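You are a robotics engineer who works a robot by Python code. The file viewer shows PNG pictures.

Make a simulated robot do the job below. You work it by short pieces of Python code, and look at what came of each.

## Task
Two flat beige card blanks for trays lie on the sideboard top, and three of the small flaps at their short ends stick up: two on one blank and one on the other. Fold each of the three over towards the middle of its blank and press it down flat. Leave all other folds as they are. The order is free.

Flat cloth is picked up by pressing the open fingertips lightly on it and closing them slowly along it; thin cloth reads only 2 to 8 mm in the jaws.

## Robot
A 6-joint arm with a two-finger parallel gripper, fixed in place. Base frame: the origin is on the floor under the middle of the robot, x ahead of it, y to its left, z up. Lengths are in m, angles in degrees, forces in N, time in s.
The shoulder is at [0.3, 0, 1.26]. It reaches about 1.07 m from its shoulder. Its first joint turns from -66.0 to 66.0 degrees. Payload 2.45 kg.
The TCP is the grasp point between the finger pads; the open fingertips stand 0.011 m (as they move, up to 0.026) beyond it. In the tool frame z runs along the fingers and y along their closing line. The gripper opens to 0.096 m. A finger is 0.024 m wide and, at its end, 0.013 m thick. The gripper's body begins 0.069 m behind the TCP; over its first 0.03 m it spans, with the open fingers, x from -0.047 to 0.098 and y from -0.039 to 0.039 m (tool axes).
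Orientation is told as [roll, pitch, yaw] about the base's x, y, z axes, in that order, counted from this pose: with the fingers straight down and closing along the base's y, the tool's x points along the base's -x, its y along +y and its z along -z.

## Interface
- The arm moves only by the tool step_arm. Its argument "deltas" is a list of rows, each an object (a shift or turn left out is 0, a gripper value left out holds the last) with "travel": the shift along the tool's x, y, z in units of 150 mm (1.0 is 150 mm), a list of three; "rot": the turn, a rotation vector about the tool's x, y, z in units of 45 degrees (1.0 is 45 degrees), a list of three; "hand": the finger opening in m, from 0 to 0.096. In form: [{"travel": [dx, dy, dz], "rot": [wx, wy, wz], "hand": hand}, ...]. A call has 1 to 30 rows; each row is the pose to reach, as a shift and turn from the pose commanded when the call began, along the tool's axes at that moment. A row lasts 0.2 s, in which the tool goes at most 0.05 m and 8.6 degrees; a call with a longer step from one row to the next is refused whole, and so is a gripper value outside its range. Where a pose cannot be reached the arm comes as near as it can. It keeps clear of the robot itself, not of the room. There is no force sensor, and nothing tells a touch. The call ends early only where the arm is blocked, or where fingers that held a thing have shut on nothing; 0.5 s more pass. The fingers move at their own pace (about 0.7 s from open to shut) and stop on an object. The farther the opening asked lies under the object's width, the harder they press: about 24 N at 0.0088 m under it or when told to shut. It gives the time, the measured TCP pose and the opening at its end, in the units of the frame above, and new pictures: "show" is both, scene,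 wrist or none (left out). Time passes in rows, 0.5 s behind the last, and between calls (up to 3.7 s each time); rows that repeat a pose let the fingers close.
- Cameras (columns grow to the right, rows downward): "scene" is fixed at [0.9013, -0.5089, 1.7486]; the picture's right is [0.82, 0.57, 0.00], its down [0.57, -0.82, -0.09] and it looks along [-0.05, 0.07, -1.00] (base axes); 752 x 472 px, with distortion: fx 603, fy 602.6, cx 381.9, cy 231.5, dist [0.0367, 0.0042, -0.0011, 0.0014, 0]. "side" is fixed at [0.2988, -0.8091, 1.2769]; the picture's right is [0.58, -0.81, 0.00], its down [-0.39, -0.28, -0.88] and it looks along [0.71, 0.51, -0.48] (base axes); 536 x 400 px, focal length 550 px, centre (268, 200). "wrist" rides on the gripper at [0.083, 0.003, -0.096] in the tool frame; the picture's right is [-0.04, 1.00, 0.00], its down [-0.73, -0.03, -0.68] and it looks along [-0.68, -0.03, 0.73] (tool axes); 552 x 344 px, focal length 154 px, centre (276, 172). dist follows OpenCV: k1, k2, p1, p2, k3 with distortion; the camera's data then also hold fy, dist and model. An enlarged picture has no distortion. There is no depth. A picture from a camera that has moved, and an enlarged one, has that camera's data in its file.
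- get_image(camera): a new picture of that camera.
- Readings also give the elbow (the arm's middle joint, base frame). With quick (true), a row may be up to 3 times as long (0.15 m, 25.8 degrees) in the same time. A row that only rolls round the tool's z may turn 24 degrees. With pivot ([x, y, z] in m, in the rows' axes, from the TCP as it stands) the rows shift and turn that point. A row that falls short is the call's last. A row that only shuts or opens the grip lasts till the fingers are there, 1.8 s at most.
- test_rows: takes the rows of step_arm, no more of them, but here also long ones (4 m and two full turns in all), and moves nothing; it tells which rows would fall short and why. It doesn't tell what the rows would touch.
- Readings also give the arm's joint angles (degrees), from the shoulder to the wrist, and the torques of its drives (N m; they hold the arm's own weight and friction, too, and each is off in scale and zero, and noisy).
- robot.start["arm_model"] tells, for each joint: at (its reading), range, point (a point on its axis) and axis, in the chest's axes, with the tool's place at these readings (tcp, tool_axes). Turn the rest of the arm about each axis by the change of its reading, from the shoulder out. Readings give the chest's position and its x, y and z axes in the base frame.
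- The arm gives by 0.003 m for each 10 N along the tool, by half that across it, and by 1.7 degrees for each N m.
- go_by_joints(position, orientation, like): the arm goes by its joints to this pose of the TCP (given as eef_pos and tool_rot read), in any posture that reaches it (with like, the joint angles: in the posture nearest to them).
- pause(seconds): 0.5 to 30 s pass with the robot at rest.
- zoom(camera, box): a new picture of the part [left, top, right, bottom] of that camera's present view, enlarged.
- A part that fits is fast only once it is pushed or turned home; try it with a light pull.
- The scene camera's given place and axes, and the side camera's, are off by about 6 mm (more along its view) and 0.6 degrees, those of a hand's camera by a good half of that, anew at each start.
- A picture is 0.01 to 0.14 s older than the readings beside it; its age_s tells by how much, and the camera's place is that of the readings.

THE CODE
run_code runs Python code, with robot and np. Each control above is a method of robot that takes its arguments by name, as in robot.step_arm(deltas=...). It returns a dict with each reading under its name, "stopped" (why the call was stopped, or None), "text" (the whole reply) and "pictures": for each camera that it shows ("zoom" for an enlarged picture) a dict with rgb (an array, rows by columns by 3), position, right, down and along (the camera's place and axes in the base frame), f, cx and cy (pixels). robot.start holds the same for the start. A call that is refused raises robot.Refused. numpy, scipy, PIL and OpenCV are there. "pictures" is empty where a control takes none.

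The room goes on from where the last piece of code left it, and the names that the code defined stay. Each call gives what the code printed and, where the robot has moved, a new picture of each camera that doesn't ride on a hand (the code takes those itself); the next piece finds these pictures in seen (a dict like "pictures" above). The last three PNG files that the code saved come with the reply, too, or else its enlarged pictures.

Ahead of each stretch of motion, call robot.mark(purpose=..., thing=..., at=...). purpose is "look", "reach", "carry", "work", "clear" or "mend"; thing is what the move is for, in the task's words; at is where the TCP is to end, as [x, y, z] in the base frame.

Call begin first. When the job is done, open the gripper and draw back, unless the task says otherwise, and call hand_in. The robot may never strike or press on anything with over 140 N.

Request:
begin()

```text
The code runs in /workdir/runs/start0.
t: 0.0
eef_pos: [1.0194, -0.0794, 0.8838]
tool_rot: [0.0, 0.1, 0.1]
gripper_width: 0.096
joint angles: [6.4, 45.6, 0.0, 69.5, 0.0, -115.0, -6.4]
joint torques: [0.62, 26.27, -3.72, 10.67, -0.07, 1.21, 0.1]
elbow: [0.644, -0.0373, 0.9765]
chest position: [0.3024, 0.0002, 1.259]
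chest axes: [[1.0, 0.0, -0.0021], [0.0, 1.0, 0.0], [0.0021, 0.0, 1.0]]
at 0 s; pictures: scene, side
```

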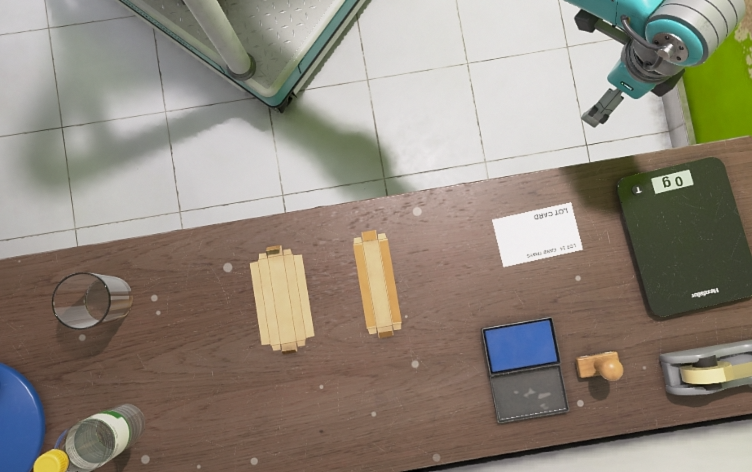

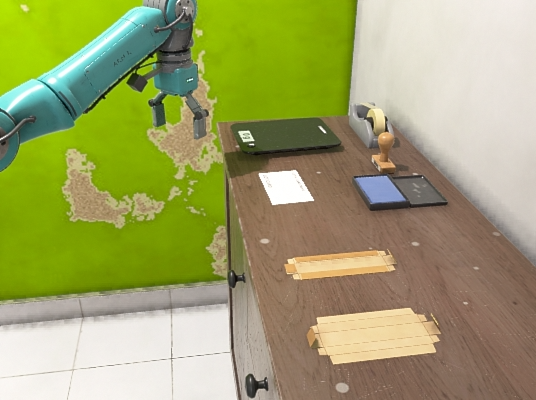

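```python
from PIL import Image
print(robot.start.keys())
print(robot.start['arm_model'])
for k,v in robot.start['pictures'].items():
    print(k,{a:b for a,b in v.items() if a!='rgb'})
z1=robot.zoom(camera='scene',box=[225,225,345,365])
z2=robot.zoom(camera='scene',box=[320,215,440,355])
z3=robot.zoom(camera='side',box=[270,230,460,380])
print(z1['text'])
for z in (z1,z2,z3): print({a:(b if a!='rgb' else b.shape) for a,b in z['pictures']['zoom'].items()})
```

```text
dict_keys(['stopped', 'text', 't', 'eef_pos', 'tool_rot', 'gripper_width', 'joint angles', 'joint torques', 'elbow', 'chest position', 'chest axes', 'pictures', 'arm_model'])
{'at': [6.39, 45.57, 0.0, 69.47, 0.01, -114.98, -6.39], 'range': [[-64.0, 64.0], [-84.0, 124.0], [0.0, 0.0], [2.0, 147.0], [-164.0, 164.0], [-115.0, 115.0], [-172.0, 172.0]], 'point': [[-0.0028, 0.0, 0.101], [-0.0026, 0.0, 0.001], [0.0924, -0.0106, -0.0923], [0.3425, -0.0386, -0.2806], [0.4735, -0.0532, -0.2641], [0.715, -0.0803, -0.1499], [0.7152, -0.0803, -0.2199]], 'axis': [[0.0021, 0.0, -1.0], [-0.1113, -0.9938, -0.0002], [0.0, 0.0, 0.0], [-0.1113, -0.9938, -0.0002], [0.8995, -0.1008, 0.4252], [-0.1112, -0.9938, -0.0003], [0.0031, -0.0001, -1.0]], 'slides': [False, False, False, False, False, False, False], 'tcp': [0.7157, -0.0803, -0.3715], 'tool_axes': [[-1.0, 0.0, -0.0031], [0.0, 1.0, -0.0001], [0.0031, -0.0001, -1.0]]}
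scene {'position': array([ 0.9013, -0.5089,  1.7486]), 'right': array([0.8182, 0.5749, 0.    ]), 'down': array([ 0.5728, -0.8153, -0.0853]), 'along': array([-0.049 ,  0.0698, -0.9964]), 'f': 603.0, 'cx': 381.9, 'cy': 231.5, 'fy': 602.6, 'dist': array([ 0.0367,  0.0042, -0.0011,  0.0014,  0.    ]), 'model': 'radial', 'age_s': 0.112}
wrist {'position': array([ 0.9364, -0.0782,  0.9807]), 'right': array([0.0401, 0.9992, 0.001 ]), 'down': array([ 0.7356, -0.0302,  0.6767]), 'along': array([ 0.6761, -0.0265, -0.7363]), 'f': 153.5, 'cx': 276.0, 'cy': 172.0, 'age_s': 0.046}
side {'position': array([ 0.2988, -0.8091,  1.2769]), 'right': array([ 0.5823, -0.813 ,  0.    ]), 'down': array([-0.3909, -0.28  , -0.8768]), 'along': array([ 0.7128,  0.5105, -0.4809]), 'f': 549.5, 'cx': 268.0, 'cy': 200.0, 'age_s': 0.101}
3.37 times; it has an f, cx and cy of its own
{'position': array([ 0.9013, -0.5089,  1.7486]), 'right': array([0.8182, 0.5749, 0.    ]), 'down': array([ 0.5728, -0.8153, -0.0853]), 'along': array([-0.049 ,  0.0698, -0.9964]), 'f': 2031.4, 'cx': 701.9, 'cy': 21.8, 'age_s': 0.112, 'rgb': (472, 752, 3)}
{'position': array([ 0.9013, -0.5089,  1.7486]), 'right': array([0.8182, 0.5749, 0.    ]), 'down': array([ 0.5728, -0.8153, -0.0853]), 'along': array([-0.049 ,  0.0698, -0.9964]), 'f': 2031.4, 'cx': 382.5, 'cy': 55.6, 'age_s': 0.112, 'rgb': (472, 752, 3)}
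{'position': array([ 0.2988, -0.8091,  1.2769]), 'right': array([ 0.5823, -0.813 ,  0.    ]), 'down': array([-0.3909, -0.28  , -0.8768]), 'along': array([ 0.7128,  0.5105, -0.4809]), 'f': 1465.3, 'cx': 9.3, 'cy': -80.0, 'age_s': 0.101, 'rgb': (400, 536, 3)}
at 0 s; pictures: 002_zoom.png, 003_zoom.png, 004_zoom.png
```

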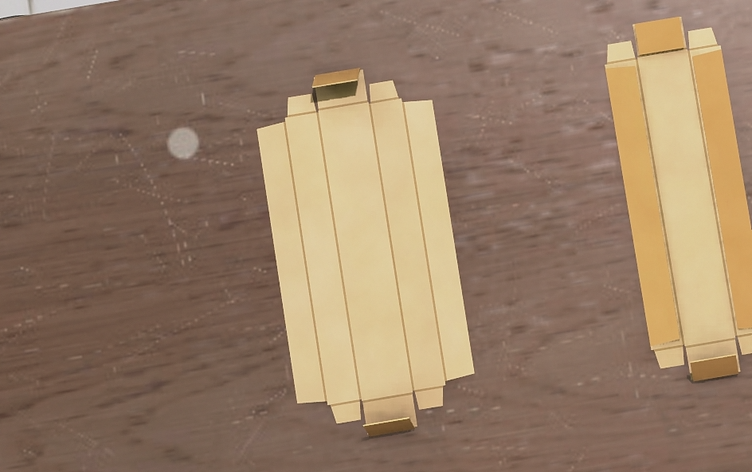

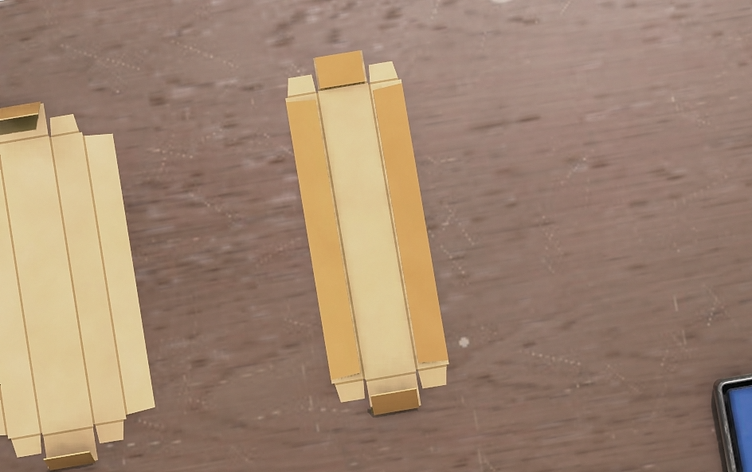

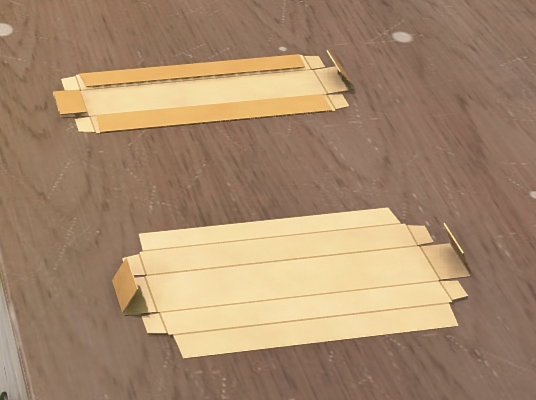

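```python
import cv2
Z={}
def zz(name,cam,box):
    r=robot.zoom(camera=cam,box=box); Z[name]=r['pictures']['zoom']; return Z[name]
def save(p,fn,s=1):
    im=Image.fromarray(p['rgb'] if isinstance(p,dict) else p)
    if s!=1: im=im.resize((int(im.width*s),int(im.height*s)),Image.LANCZOS)
    im.save(fn)
zz('sA1','side',[295,308,355,353]); zz('sA2','side',[395,300,455,345]); zz('sB2','side',[360,238,420,283]); zz('sB1','side',[275,245,335,290])
im=np.vstack([np.hstack([Z['sA1']['rgb'],Z['sA2']['rgb']]),np.hstack([Z['sB1']['rgb'],Z['sB2']['rgb']])])
save(im,'a.png',1.3)
zz('cA1','scene',[240,235,312,280]); zz('cA2','scene',[252,320,324,365]); zz('cB1','scene',[335,218,407,263]); zz('cB2','scene',[350,306,422,351])
im=np.vstack([np.hstack([Z['cA1']['rgb'],Z['cA2']['rgb']]),np.hstack([Z['cB1']['rgb'],Z['cB2']['rgb']])])
save(im,'b.png',1)
for k,v in Z.items(): print(k,v['f'],v['cx'],v['cy'])
```

```text
sA1 4884.4 -238.7 -960.0
sA2 4884.4 -1127.6 -888.9
sB2 4884.4 -816.4 -337.8
sB1 4884.4 -60.9 -400.0
cA1 6309.6 1483.4 -36.4
cA2 6309.6 1357.4 -925.5
cB1 6302.5 489.9 141.7
cB2 6302.5 333.4 -778.3
at 0 s; pictures: a.png, b.png
```

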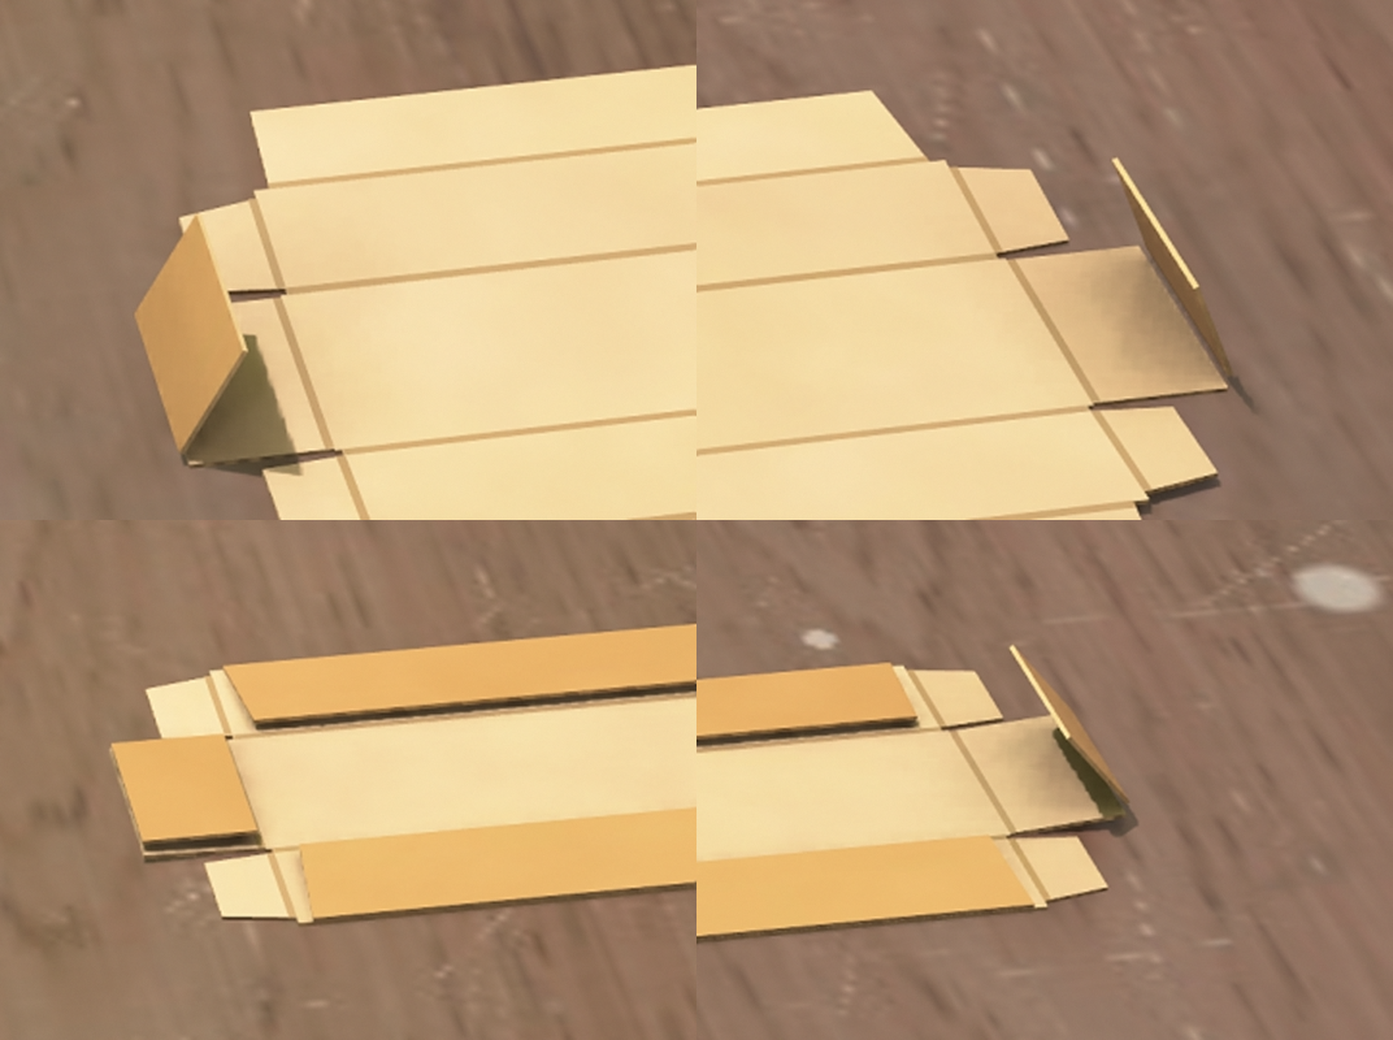

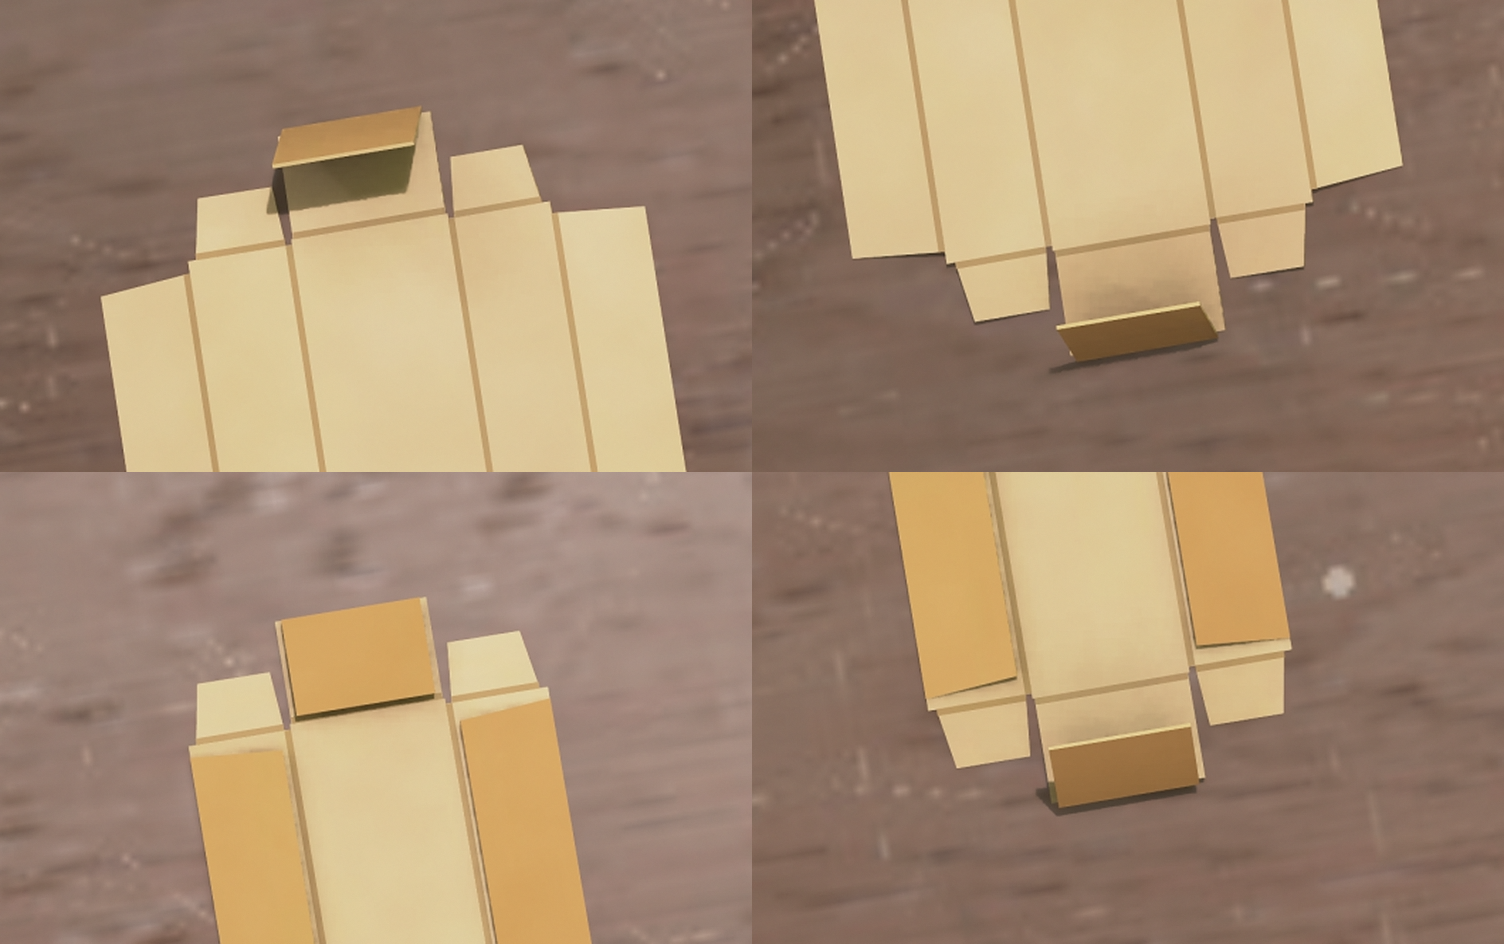

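```python
np.set_printoptions(precision=4,suppress=True,linewidth=150)
def ray(p,u,v):
    d=np.array(p['along'])+np.array(p['right'])*(u-p['cx'])/p['f']+np.array(p['down'])*(v-p['cy'])/p['f']
    return np.array(p['position']),d/np.linalg.norm(d)
def tri(rs):
    A=np.zeros((3,3));b=np.zeros(3)
    for o,d in rs:
        M=np.eye(3)-np.outer(d,d);A+=M;b+=M@o
    x=np.linalg.solve(A,b)
    return x,[np.linalg.norm(np.cross(x-o,d)) for o,d in rs]
def onz(p,u,v,z):
    o,d=ray(p,u,v);return o+d*(z-o[2])/d[2]
def proj(p,X):
    d=np.array(X)-p['position'];w=d@p['along']
    return np.array([p['cx']+p['f']*(d@p['right'])/w,p['cy']+p['f']*(d@p['down'])/w])
C={'A1':dict(outF=((251,111),(645,207)),tabFo=((180,217),(523,146)),topF=((198,214),(414,145)),topN=((246,351),(273,166)),botF=((135,316),(421,107)),botN=((183,455),(282,129))),
'A2':dict(outF=((872,91),(1402,165)),tabFo=((1031,170),(1304,266)),tabFi=((1068,240),(1231,277)),topF=((1116,159),(1199,304)),topN=((1196,288),(1058,327)),botN=((1231,378),(1076,361)),tabNo=((1217,474),(975,321)),tabNi=((1173,406),(1049,309))),
'B1':dict(tabFo=((146,689),(520,631)),botF=((111,744),(419,598)),botN=((143,842),(281,621)),tabNo=((222,916),(198,684)),tabNi=((205,863),(269,673)),topN=((257,830),(296,716)),topF=((224,735),(433,694))),
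'B2':dict(tabFo=((976,671),(1283,713)),tabFi=((1002,717),(1211,725)),topF=((1013,647),(1189,726)),topN=((1068,738),(1049,748)),botN=((1130,805),(1058,807)),tabNo=((1107,887),(957,768)),tabNi=((1076,836),(1030,756)))}
off={'A1':(0,0),'A2':(1,0),'B1':(0,1),'B2':(1,1)}
P={};OBS={}
for k,d in C.items():
    ox,oy=off[k]
    for n,(s,c) in d.items():
        su,sv=s[0]/1.3-536*ox,s[1]/1.3-400*oy; cu,cv_=c[0]-752*ox,c[1]-472*oy
        OBS[k,n]=((su,sv),(cu,cv_))
        x,e=tri([ray(Z['s'+k],su,sv),ray(Z['c'+k],cu,cv_)]);P[k,n]=x
        print(k,n,x,np.round(e[0],4))
zz('gs','side',[130,55,230,145]); zz('gc','scene',[560,50,690,140])
w=robot.get_image(camera='wrist')['pictures']['wrist']
save(Z['gs'],'a.png',2);save(Z['gc'],'b.png',2);save(w,'c.png',2)
```

```text
A1 outF [ 0.774  -0.5446  0.8101] 0.0
A1 tabFo [ 0.754  -0.5477  0.811 ] 0.0001
A1 topF [ 0.7429 -0.5563  0.8239] 0.0001
A1 topN [ 0.7279 -0.5709  0.8242] 0.0004
A1 botF [ 0.7382 -0.5518  0.811 ] 0.0002
A1 botN [ 0.7234 -0.5666  0.8112] 0.0005
A2 outF [ 0.8622 -0.6341  0.8094] 0.0008
A2 tabFo [ 0.859  -0.6541  0.8101] 0.0009
A2 tabFi [ 0.8511 -0.6616  0.8095] 0.0009
A2 topF [ 0.8504 -0.6652  0.8232] 0.0008
A2 topN [ 0.8356 -0.6796  0.8232] 0.0009
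A2 botN [ 0.8396 -0.6842  0.8102] 0.0011
A2 tabNo [ 0.8242 -0.6882  0.8106] 0.001
A2 tabNi [ 0.832  -0.6806  0.81  ] 0.001
B1 tabFo [ 0.8602 -0.4425  0.8089] 0.0001
B1 botF [ 0.8451 -0.4473  0.811 ] 0.0001
B1 botN [ 0.8303 -0.462   0.8111] 0.0
B1 tabNo [ 0.8255 -0.4768  0.8092] 0.0
B1 tabNi [ 0.8332 -0.4693  0.8093] 0.0
B1 topN [ 0.8403 -0.4723  0.8113] 0.0001
B1 topF [ 0.8551 -0.4578  0.811 ] 0.0001
B2 tabFo [ 0.9655 -0.5491  0.8082] 0.0008
B2 tabFi [ 0.9577 -0.5566  0.8082] 0.001
B2 topF [ 0.9544 -0.558   0.8214] 0.0008
B2 topN [ 0.9396 -0.5723  0.8214] 0.0008
B2 botN [ 0.946  -0.5792  0.8103] 0.0009
B2 tabNo [ 0.9307 -0.5833  0.8084] 0.0009
B2 tabNi [ 0.9384 -0.5756  0.8085] 0.001
at 0 s; pictures: a.png, b.png, c.png
```

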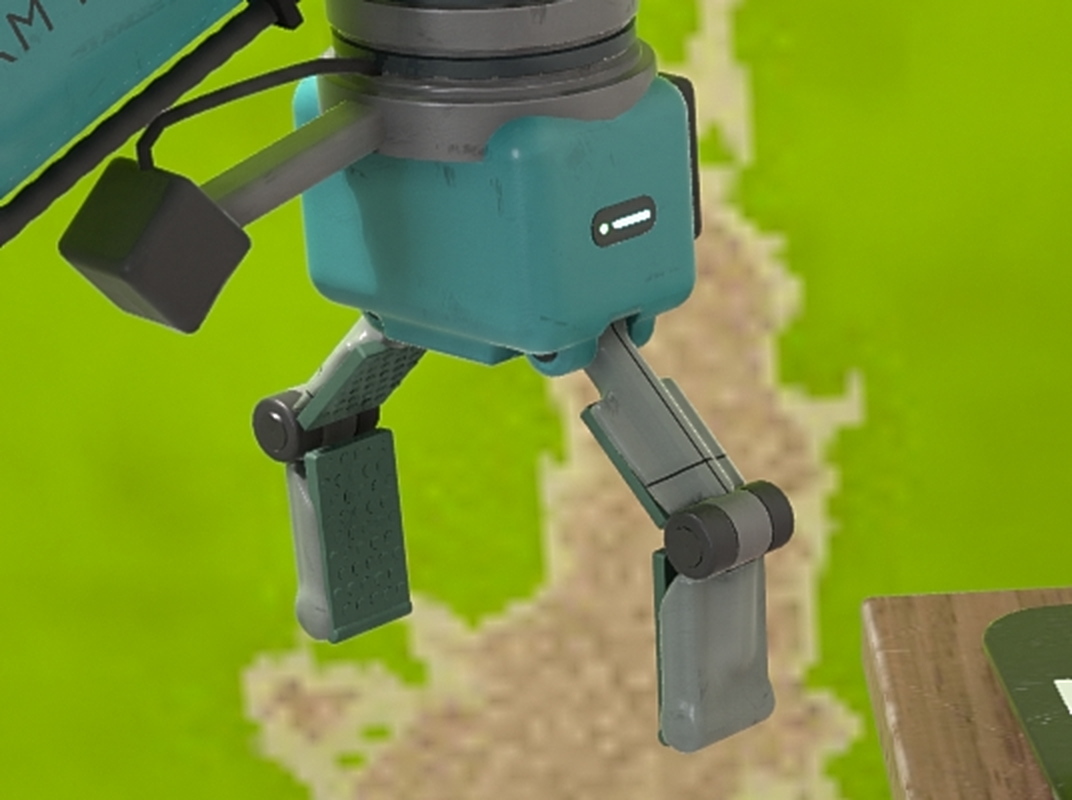

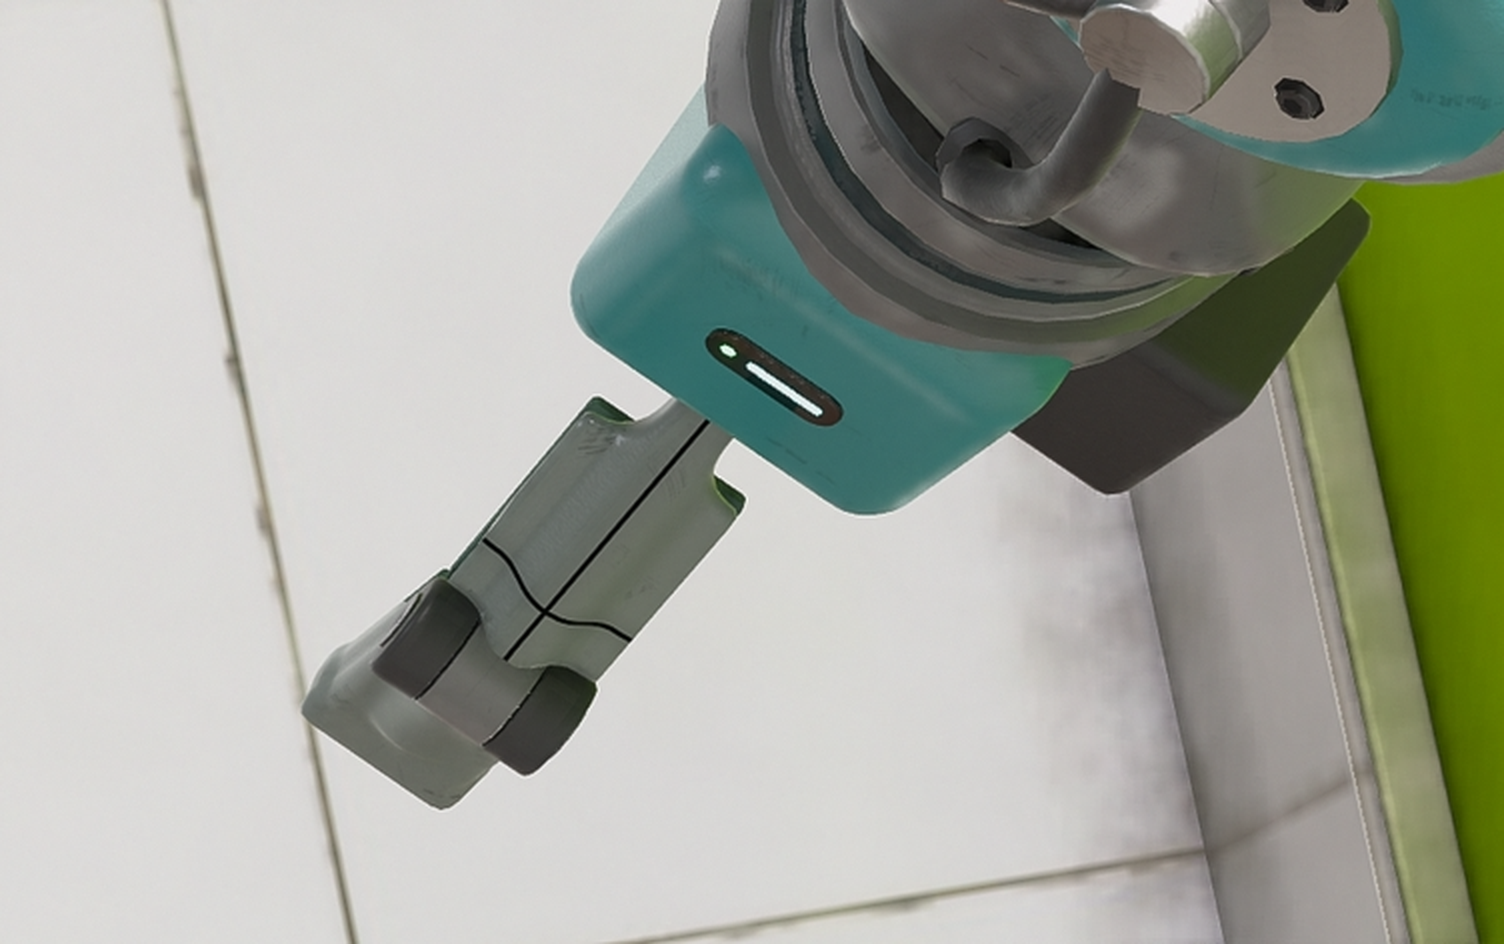

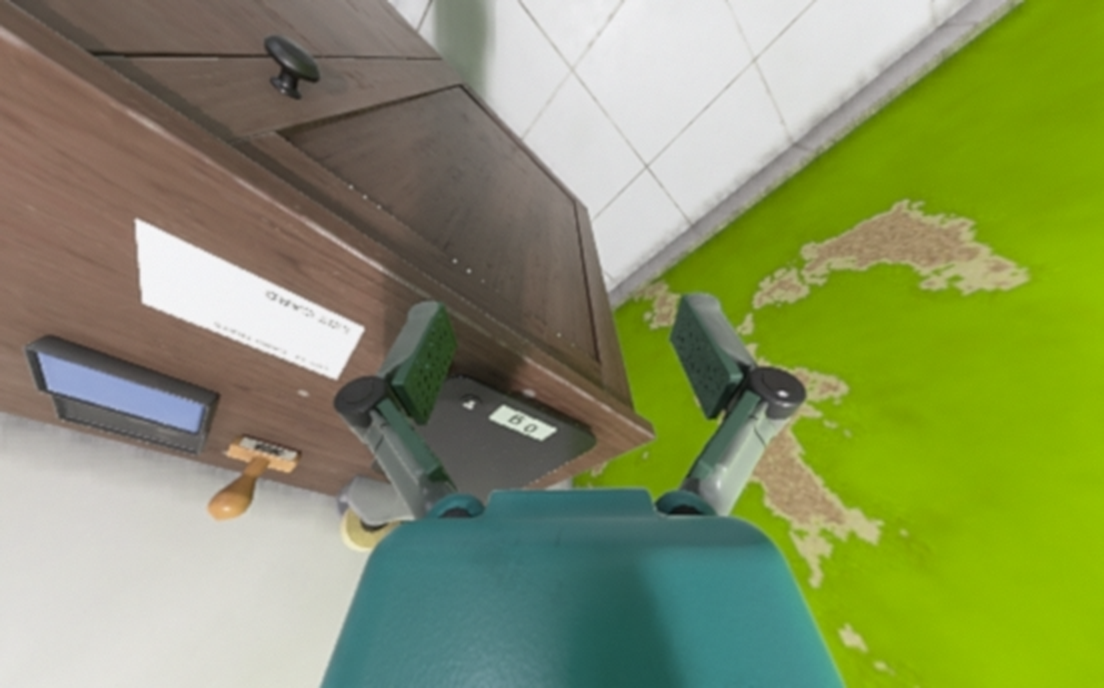

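```python
from scipy.spatial.transform import Rotation as Ro
R0=np.diag([-1.,1,-1])
def Rt(rpy): return Ro.from_euler('xyz',rpy,degrees=True).as_matrix()@R0
p0=np.array(robot.start['eef_pos']);Rs=Rt(robot.start['tool_rot'])
for t in [(0.012,0.048,0.011),(-0.012,0.048,0.011),(0.012,-0.048,0.011),(0.012,-0.061,0.011),(-0.012,-0.061,0.011)]:
    X=p0+Rs@np.array(t);print(t,2*proj(Z['gs'],X),2*proj(Z['gc'],X),2*proj(w,X))
w0=w
for b in 'AB':
    d=P[b+'2','tabFo']-P[b+'1','tabFo'];print(b,np.degrees(np.arctan2(d[1],d[0])),np.linalg.norm(d))
cmd_p=p0.copy();cmd_R=Rs.copy()
def rows(poses):
    out=[]
    for p,R,h in poses:
        r={'travel':(cmd_R.T@(np.array(p)-cmd_p)/0.15).tolist(),'rot':(Ro.from_matrix(cmd_R.T@R).as_rotvec(degrees=True)/45).tolist()}
        if h is not None:r['hand']=h
        out.append(r)
    return out
Rw=Rt([0,0,-45.4])
for tgt in [(0.95,-0.57,0.875),(0.95,-0.57,0.82),(0.845,-0.675,0.875),(0.73,-0.56,0.88),(0.73,-0.56,0.87),(0.73,-0.56,0.86),(0.73,-0.56,0.82),(0.80,-0.45,0.88)]:
    print(tgt,robot.test_rows(deltas=rows([(tgt,Rw,None)]))['text'])
```

```text
(0.012, 0.048, 0.011) [339.42   663.2709] [767.3877 105.6928] [672.4305 289.8109]
(-0.012, 0.048, 0.011) [415.6475 631.8614] [909.0344 200.0398] [660.8459 333.9999]
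(0.012, -0.048, 0.011) [658.1378 759.1141] [396.3482 647.582 ] [441.294  298.1341]
(0.012, -0.061, 0.011) [703.5993 772.785 ] [345.6747 721.5887] [410.7255 299.2349]
(-0.012, -0.061, 0.011) [777.9233 737.9524] [487.9962 817.5225] [428.6409 341.4534]
A -45.36168806216157 0.14948209625794656
B -45.36339536917733 0.14977051456279775
(0.95, -0.57, 0.875) would fall short: row 1 (row 1: the arm is stretched; short by 0.067 m and 7.0 degrees; no clear posture reaches the last pose from here; it does with the tool turned by [-21.0, -21.0, 0.0] degrees about the base axes)
(0.95, -0.57, 0.82) would fall short: row 1 (row 1: the arm is stretched; short by 0.087 m and 8.0 degrees; no clear posture reaches the last pose from here)
(0.845, -0.675, 0.875) would fall short: row 1 (row 1: joint 5 at its end (1 is at the shoulder); short by 0.573 m and 43.0 degrees; no clear posture reaches the last pose from here; it does with the tool turned by [-21.0, -21.0, 0.0] degrees about the base axes)
(0.73, -0.56, 0.88) would fall short: row 1 (row 1: joint 5 at its end (1 is at the shoulder); short by 0.548 m and 45.0 degrees; no clear posture reaches the last pose from here; it does with the tool turned by [-11.0, 11.0, 0.0] degrees about the base axes)
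(0.73, -0.56, 0.87) would fall short: row 1 (row 1: joint 5 at its end (1 is at the shoulder); short by 0.548 m and 45.0 degrees; another posture of the arm reaches the last pose)
(0.73, -0.56, 0.86) would fall short: row 1 (row 1: joint 5 at its end (1 is at the shoulder); short by 0.549 m and 45.0 degrees; another posture of the arm reaches the last pose)
(0.73, -0.56, 0.82) would fall short: row 1 (row 1: joint 5 at its end (1 is at the shoulder); short by 0.549 m and 44.0 degrees; another posture of the arm reaches the last pose)
(0.8, -0.45, 0.88) would fall short: row 1 (row 1: joint 5 at its end (1 is at the shoulder); short by 0.418 m and 44.0 degrees; no clear posture reaches the last pose from here; it does with the tool turned by [0.0, -15.0, 0.0] degrees about the base axes)
at 0 s; pictures: scene, side
```

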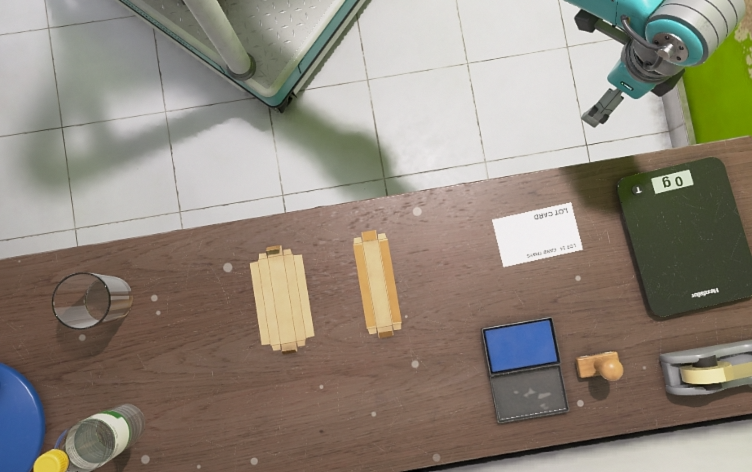

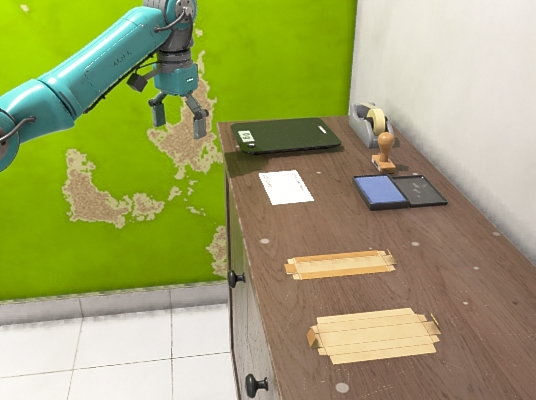

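```python
from scipy.spatial.transform import Slerp
YAW=-45.4
U=np.array([np.cos(np.radians(YAW)),np.sin(np.radians(YAW)),0]);V=np.array([-U[1],U[0],0]);K=np.array([0,0,1.])
E=np.array([0.012,0,0.026])
def line(pa,Ra,pb,Rb,n,h=None,arc=0):
    sl=Slerp([0,1],Ro.from_matrix([Ra,Rb]));out=[]
    for i in range(1,n+1):
        s=i/n;s=0.5*s+0.5*(3*s*s-2*s**3)
        out.append((pa+(pb-pa)*s+K*arc*np.sin(np.pi*s),sl(s).as_matrix(),h))
    return out
topB2=(P['B2','topF']+P['B2','topN'])/2;topA2=(P['A2','topF']+P['A2','topN'])/2;topA1=(P['A1','topF']+P['A1','topN'])/2
for t in (14,16,18,20):
    Rf=Rt([0,-t,YAW])
    hov=topB2+K*0.03+U*0.003-Rf@E
    path=line(cmd_p,cmd_R,hov,Rf,14,0.0)
    ext=[(topB2-K*0.025+U*0.012-Rf@E,Rf,0.0),(hov,Rf,0.),(topA2+K*0.03-Rf@E,Rf,0.),(topA2-K*0.025+U*0.012-Rf@E,Rf,0.)]
    print(t,hov,robot.test_rows(deltas=rows(path+ext))['text'])
```

```text
14 [ 0.9529 -0.5711  0.8796] would fall short: row 15, 18 (row 15: the arm is stretched; short by 0.014 m and 0.0 degrees; no clear posture reaches the last pose from here; it does with the tool turned by [-21.0, -21.0, 0.0] degrees about the base axes)
16 [ 0.9522 -0.5704  0.8797] would fall short: row 18 (row 18: the arm is stretched; short by 0.006 m and 0.0 degrees; no clear posture reaches the last pose from here; it does with the tool turned by [-21.0, -21.0, 0.0] degrees about the base axes)
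18 [ 0.9515 -0.5697  0.8799] every row is in reach
20 [ 0.9508 -0.569   0.88  ] every row is in reach
at 0 s; pictures: scene, side
```

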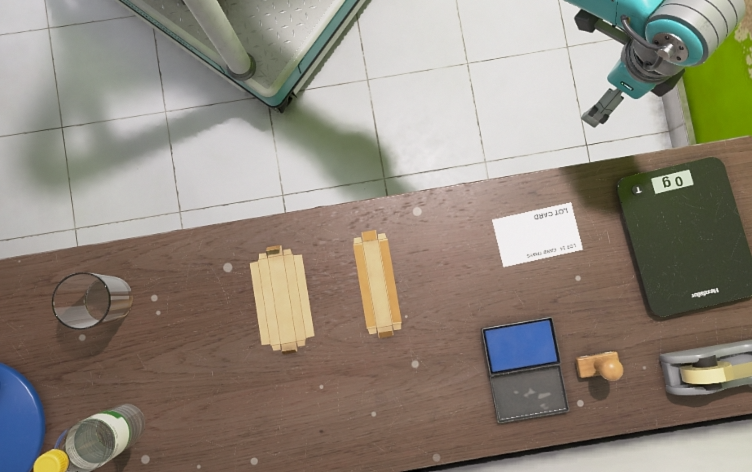

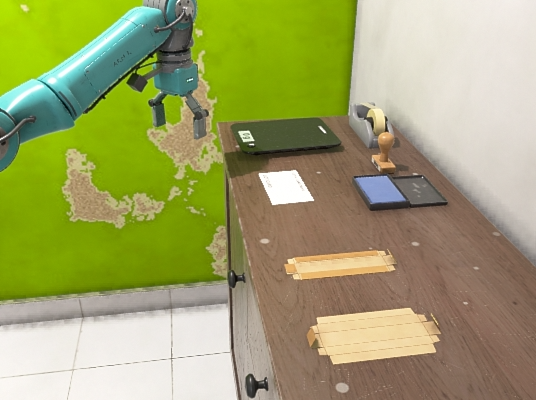

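```python
LOG=[]
def go(poses,show='none'):
    global cmd_p,cmd_R
    r=robot.step_arm(deltas=rows(poses),show=show)
    cmd_p=np.array(poses[-1][0]);cmd_R=poses[-1][1]
    LOG.append((cmd_p.copy(),cmd_R.copy(),r))
    print('stopped',r['stopped'],'cmd',cmd_p,'meas-cmd',np.array(r['eef_pos'])-cmd_p,'rot',r['tool_rot'],'w',r['gripper_width'])
    print(' q',r['joint angles'],' tau',r['joint torques'])
    return r
Rf=Rt([0,-19,YAW])
hov=topB2+K*0.022+U*0.003+V*0.003-Rf@E
robot.mark(purpose='reach',thing='raised flap of the narrow card blank',at=hov.tolist())
r=go(line(cmd_p,cmd_R,hov,Rf,14,0.0))
side0=robot.start['pictures']['side'];scene0=robot.start['pictures']['scene']
def look(tag,X,hw=45,wbox=(230,105,322,162)):
    u,v=proj(side0,X);u=int(u);v=int(v)
    zz(tag+'s','side',[u-hw,v-int(hw*.75),u+hw,v+int(hw*.75)])
    zz(tag+'w','wrist',list(wbox))
    save(Z[tag+'s'],'a.png',2);save(Z[tag+'w'],'b.png',2)
look('h1',topB2+K*0.015,wbox=(216,75,336,160))
w=robot.get_image(camera='wrist')['pictures']['wrist'];save(w,'c.png',2);Z['h1W']=w;r1=r
```

```text
stopped None cmd [ 0.9533 -0.5672  0.8719] meas-cmd [-0.0015  0.0006  0.0009] rot [0.2, -19.1, -45.5] w 0.0
 q [40.7, 56.6, 0.0, 44.5, -1.4, -81.9, 4.7]  tau [0.52, 29.37, -2.65, 11.03, -0.04, 1.54, 0.05]
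at 4 s; pictures: scene, side, a.png, b.png, c.png
```

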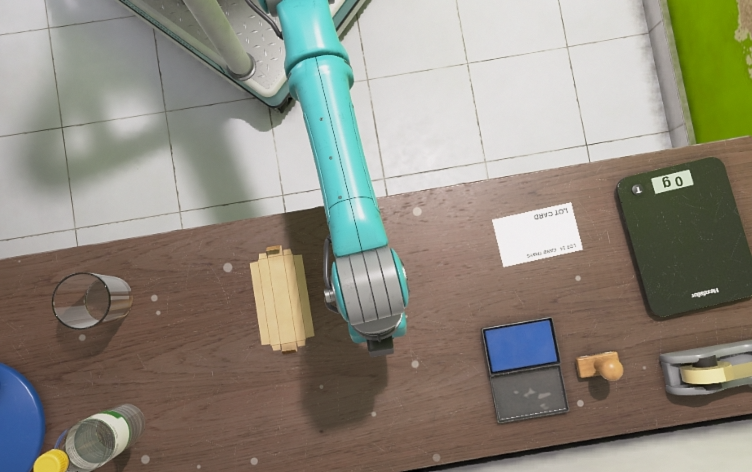

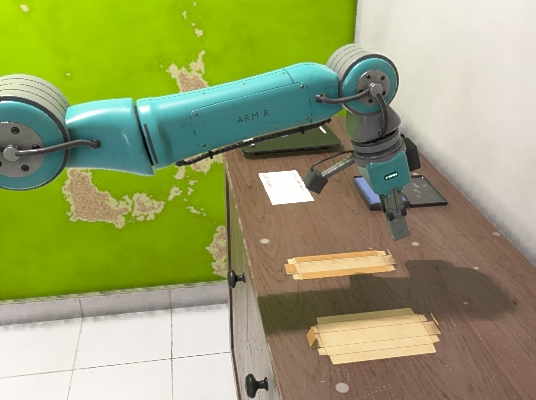

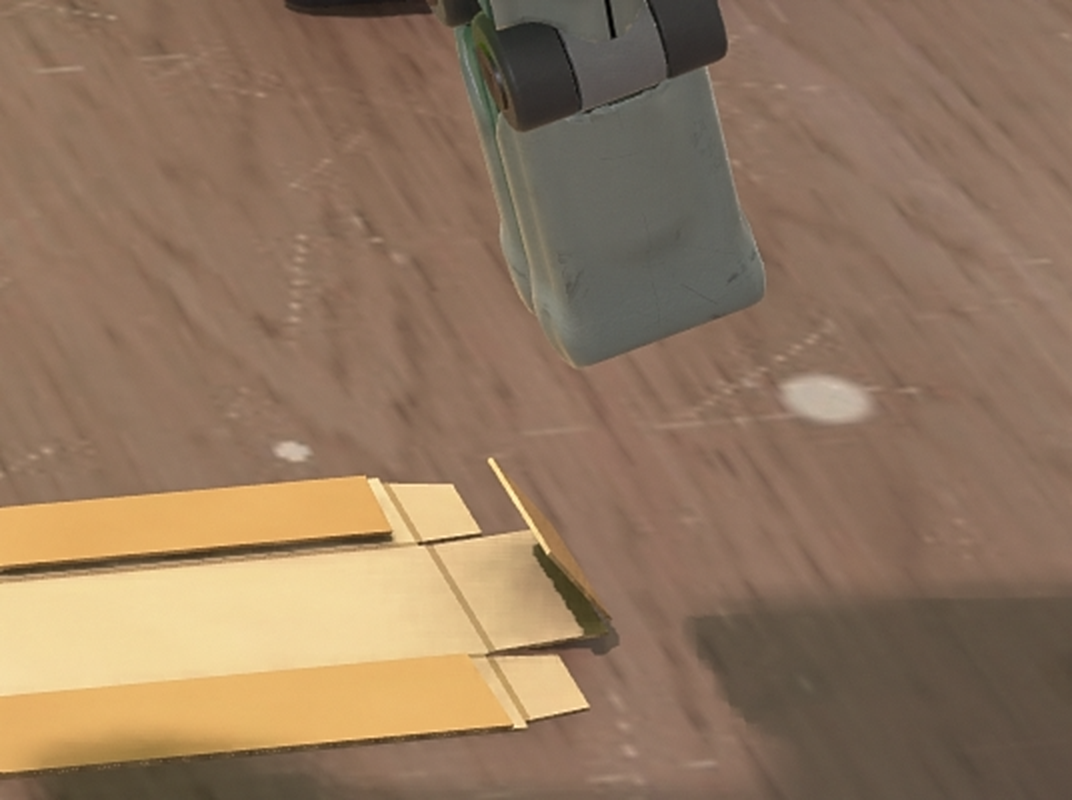

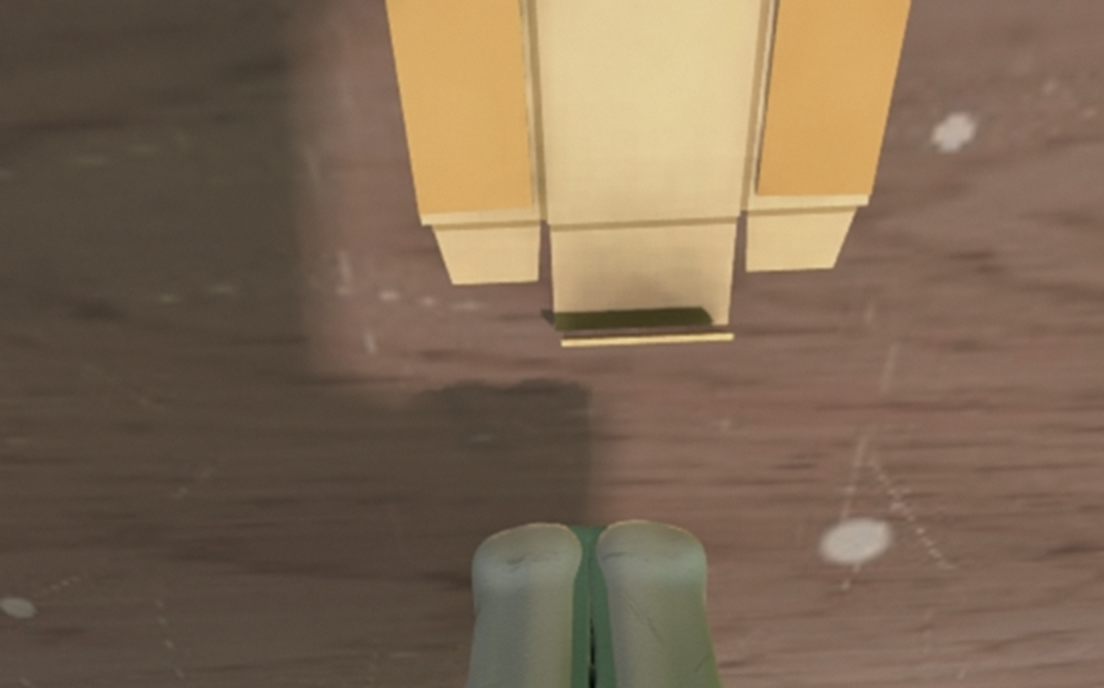

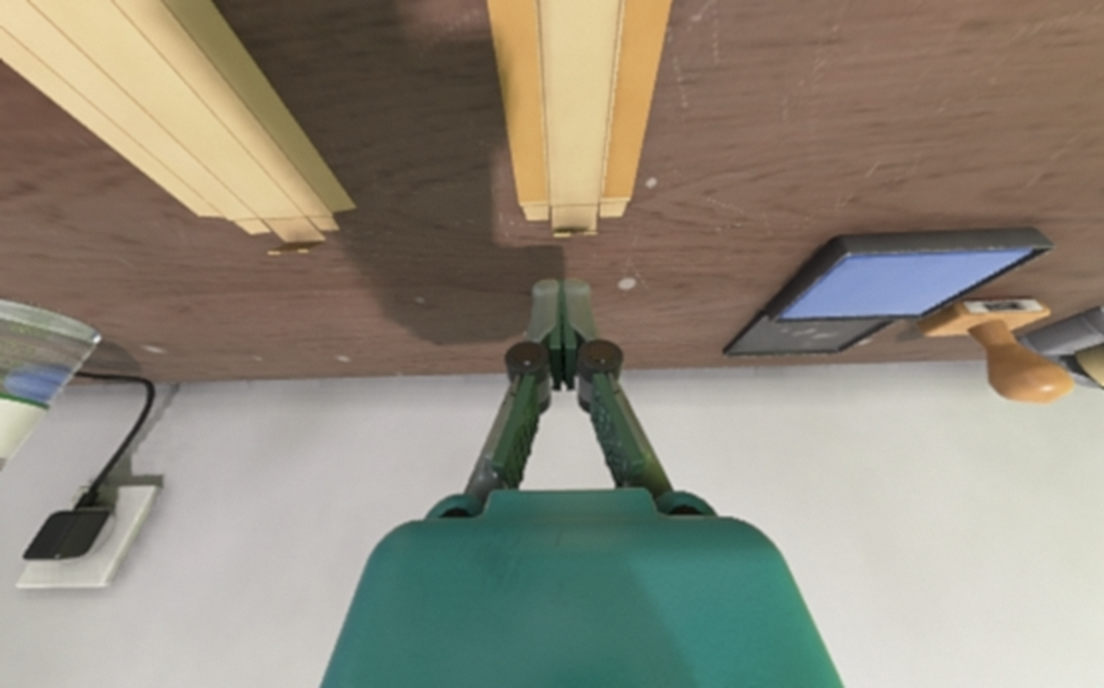

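```python
zz('h1wA','wrist',[85,80,195,148]);zz('ps','side',[250,160,322,214]);zz('pc','scene',[480,197,595,272])
save(Z['h1wA'],'a.png',2);save(Z['ps'],'b.png',2);save(Z['pc'],'c.png',2)
```

```text
at 4 s; pictures: a.png, b.png, c.png
```

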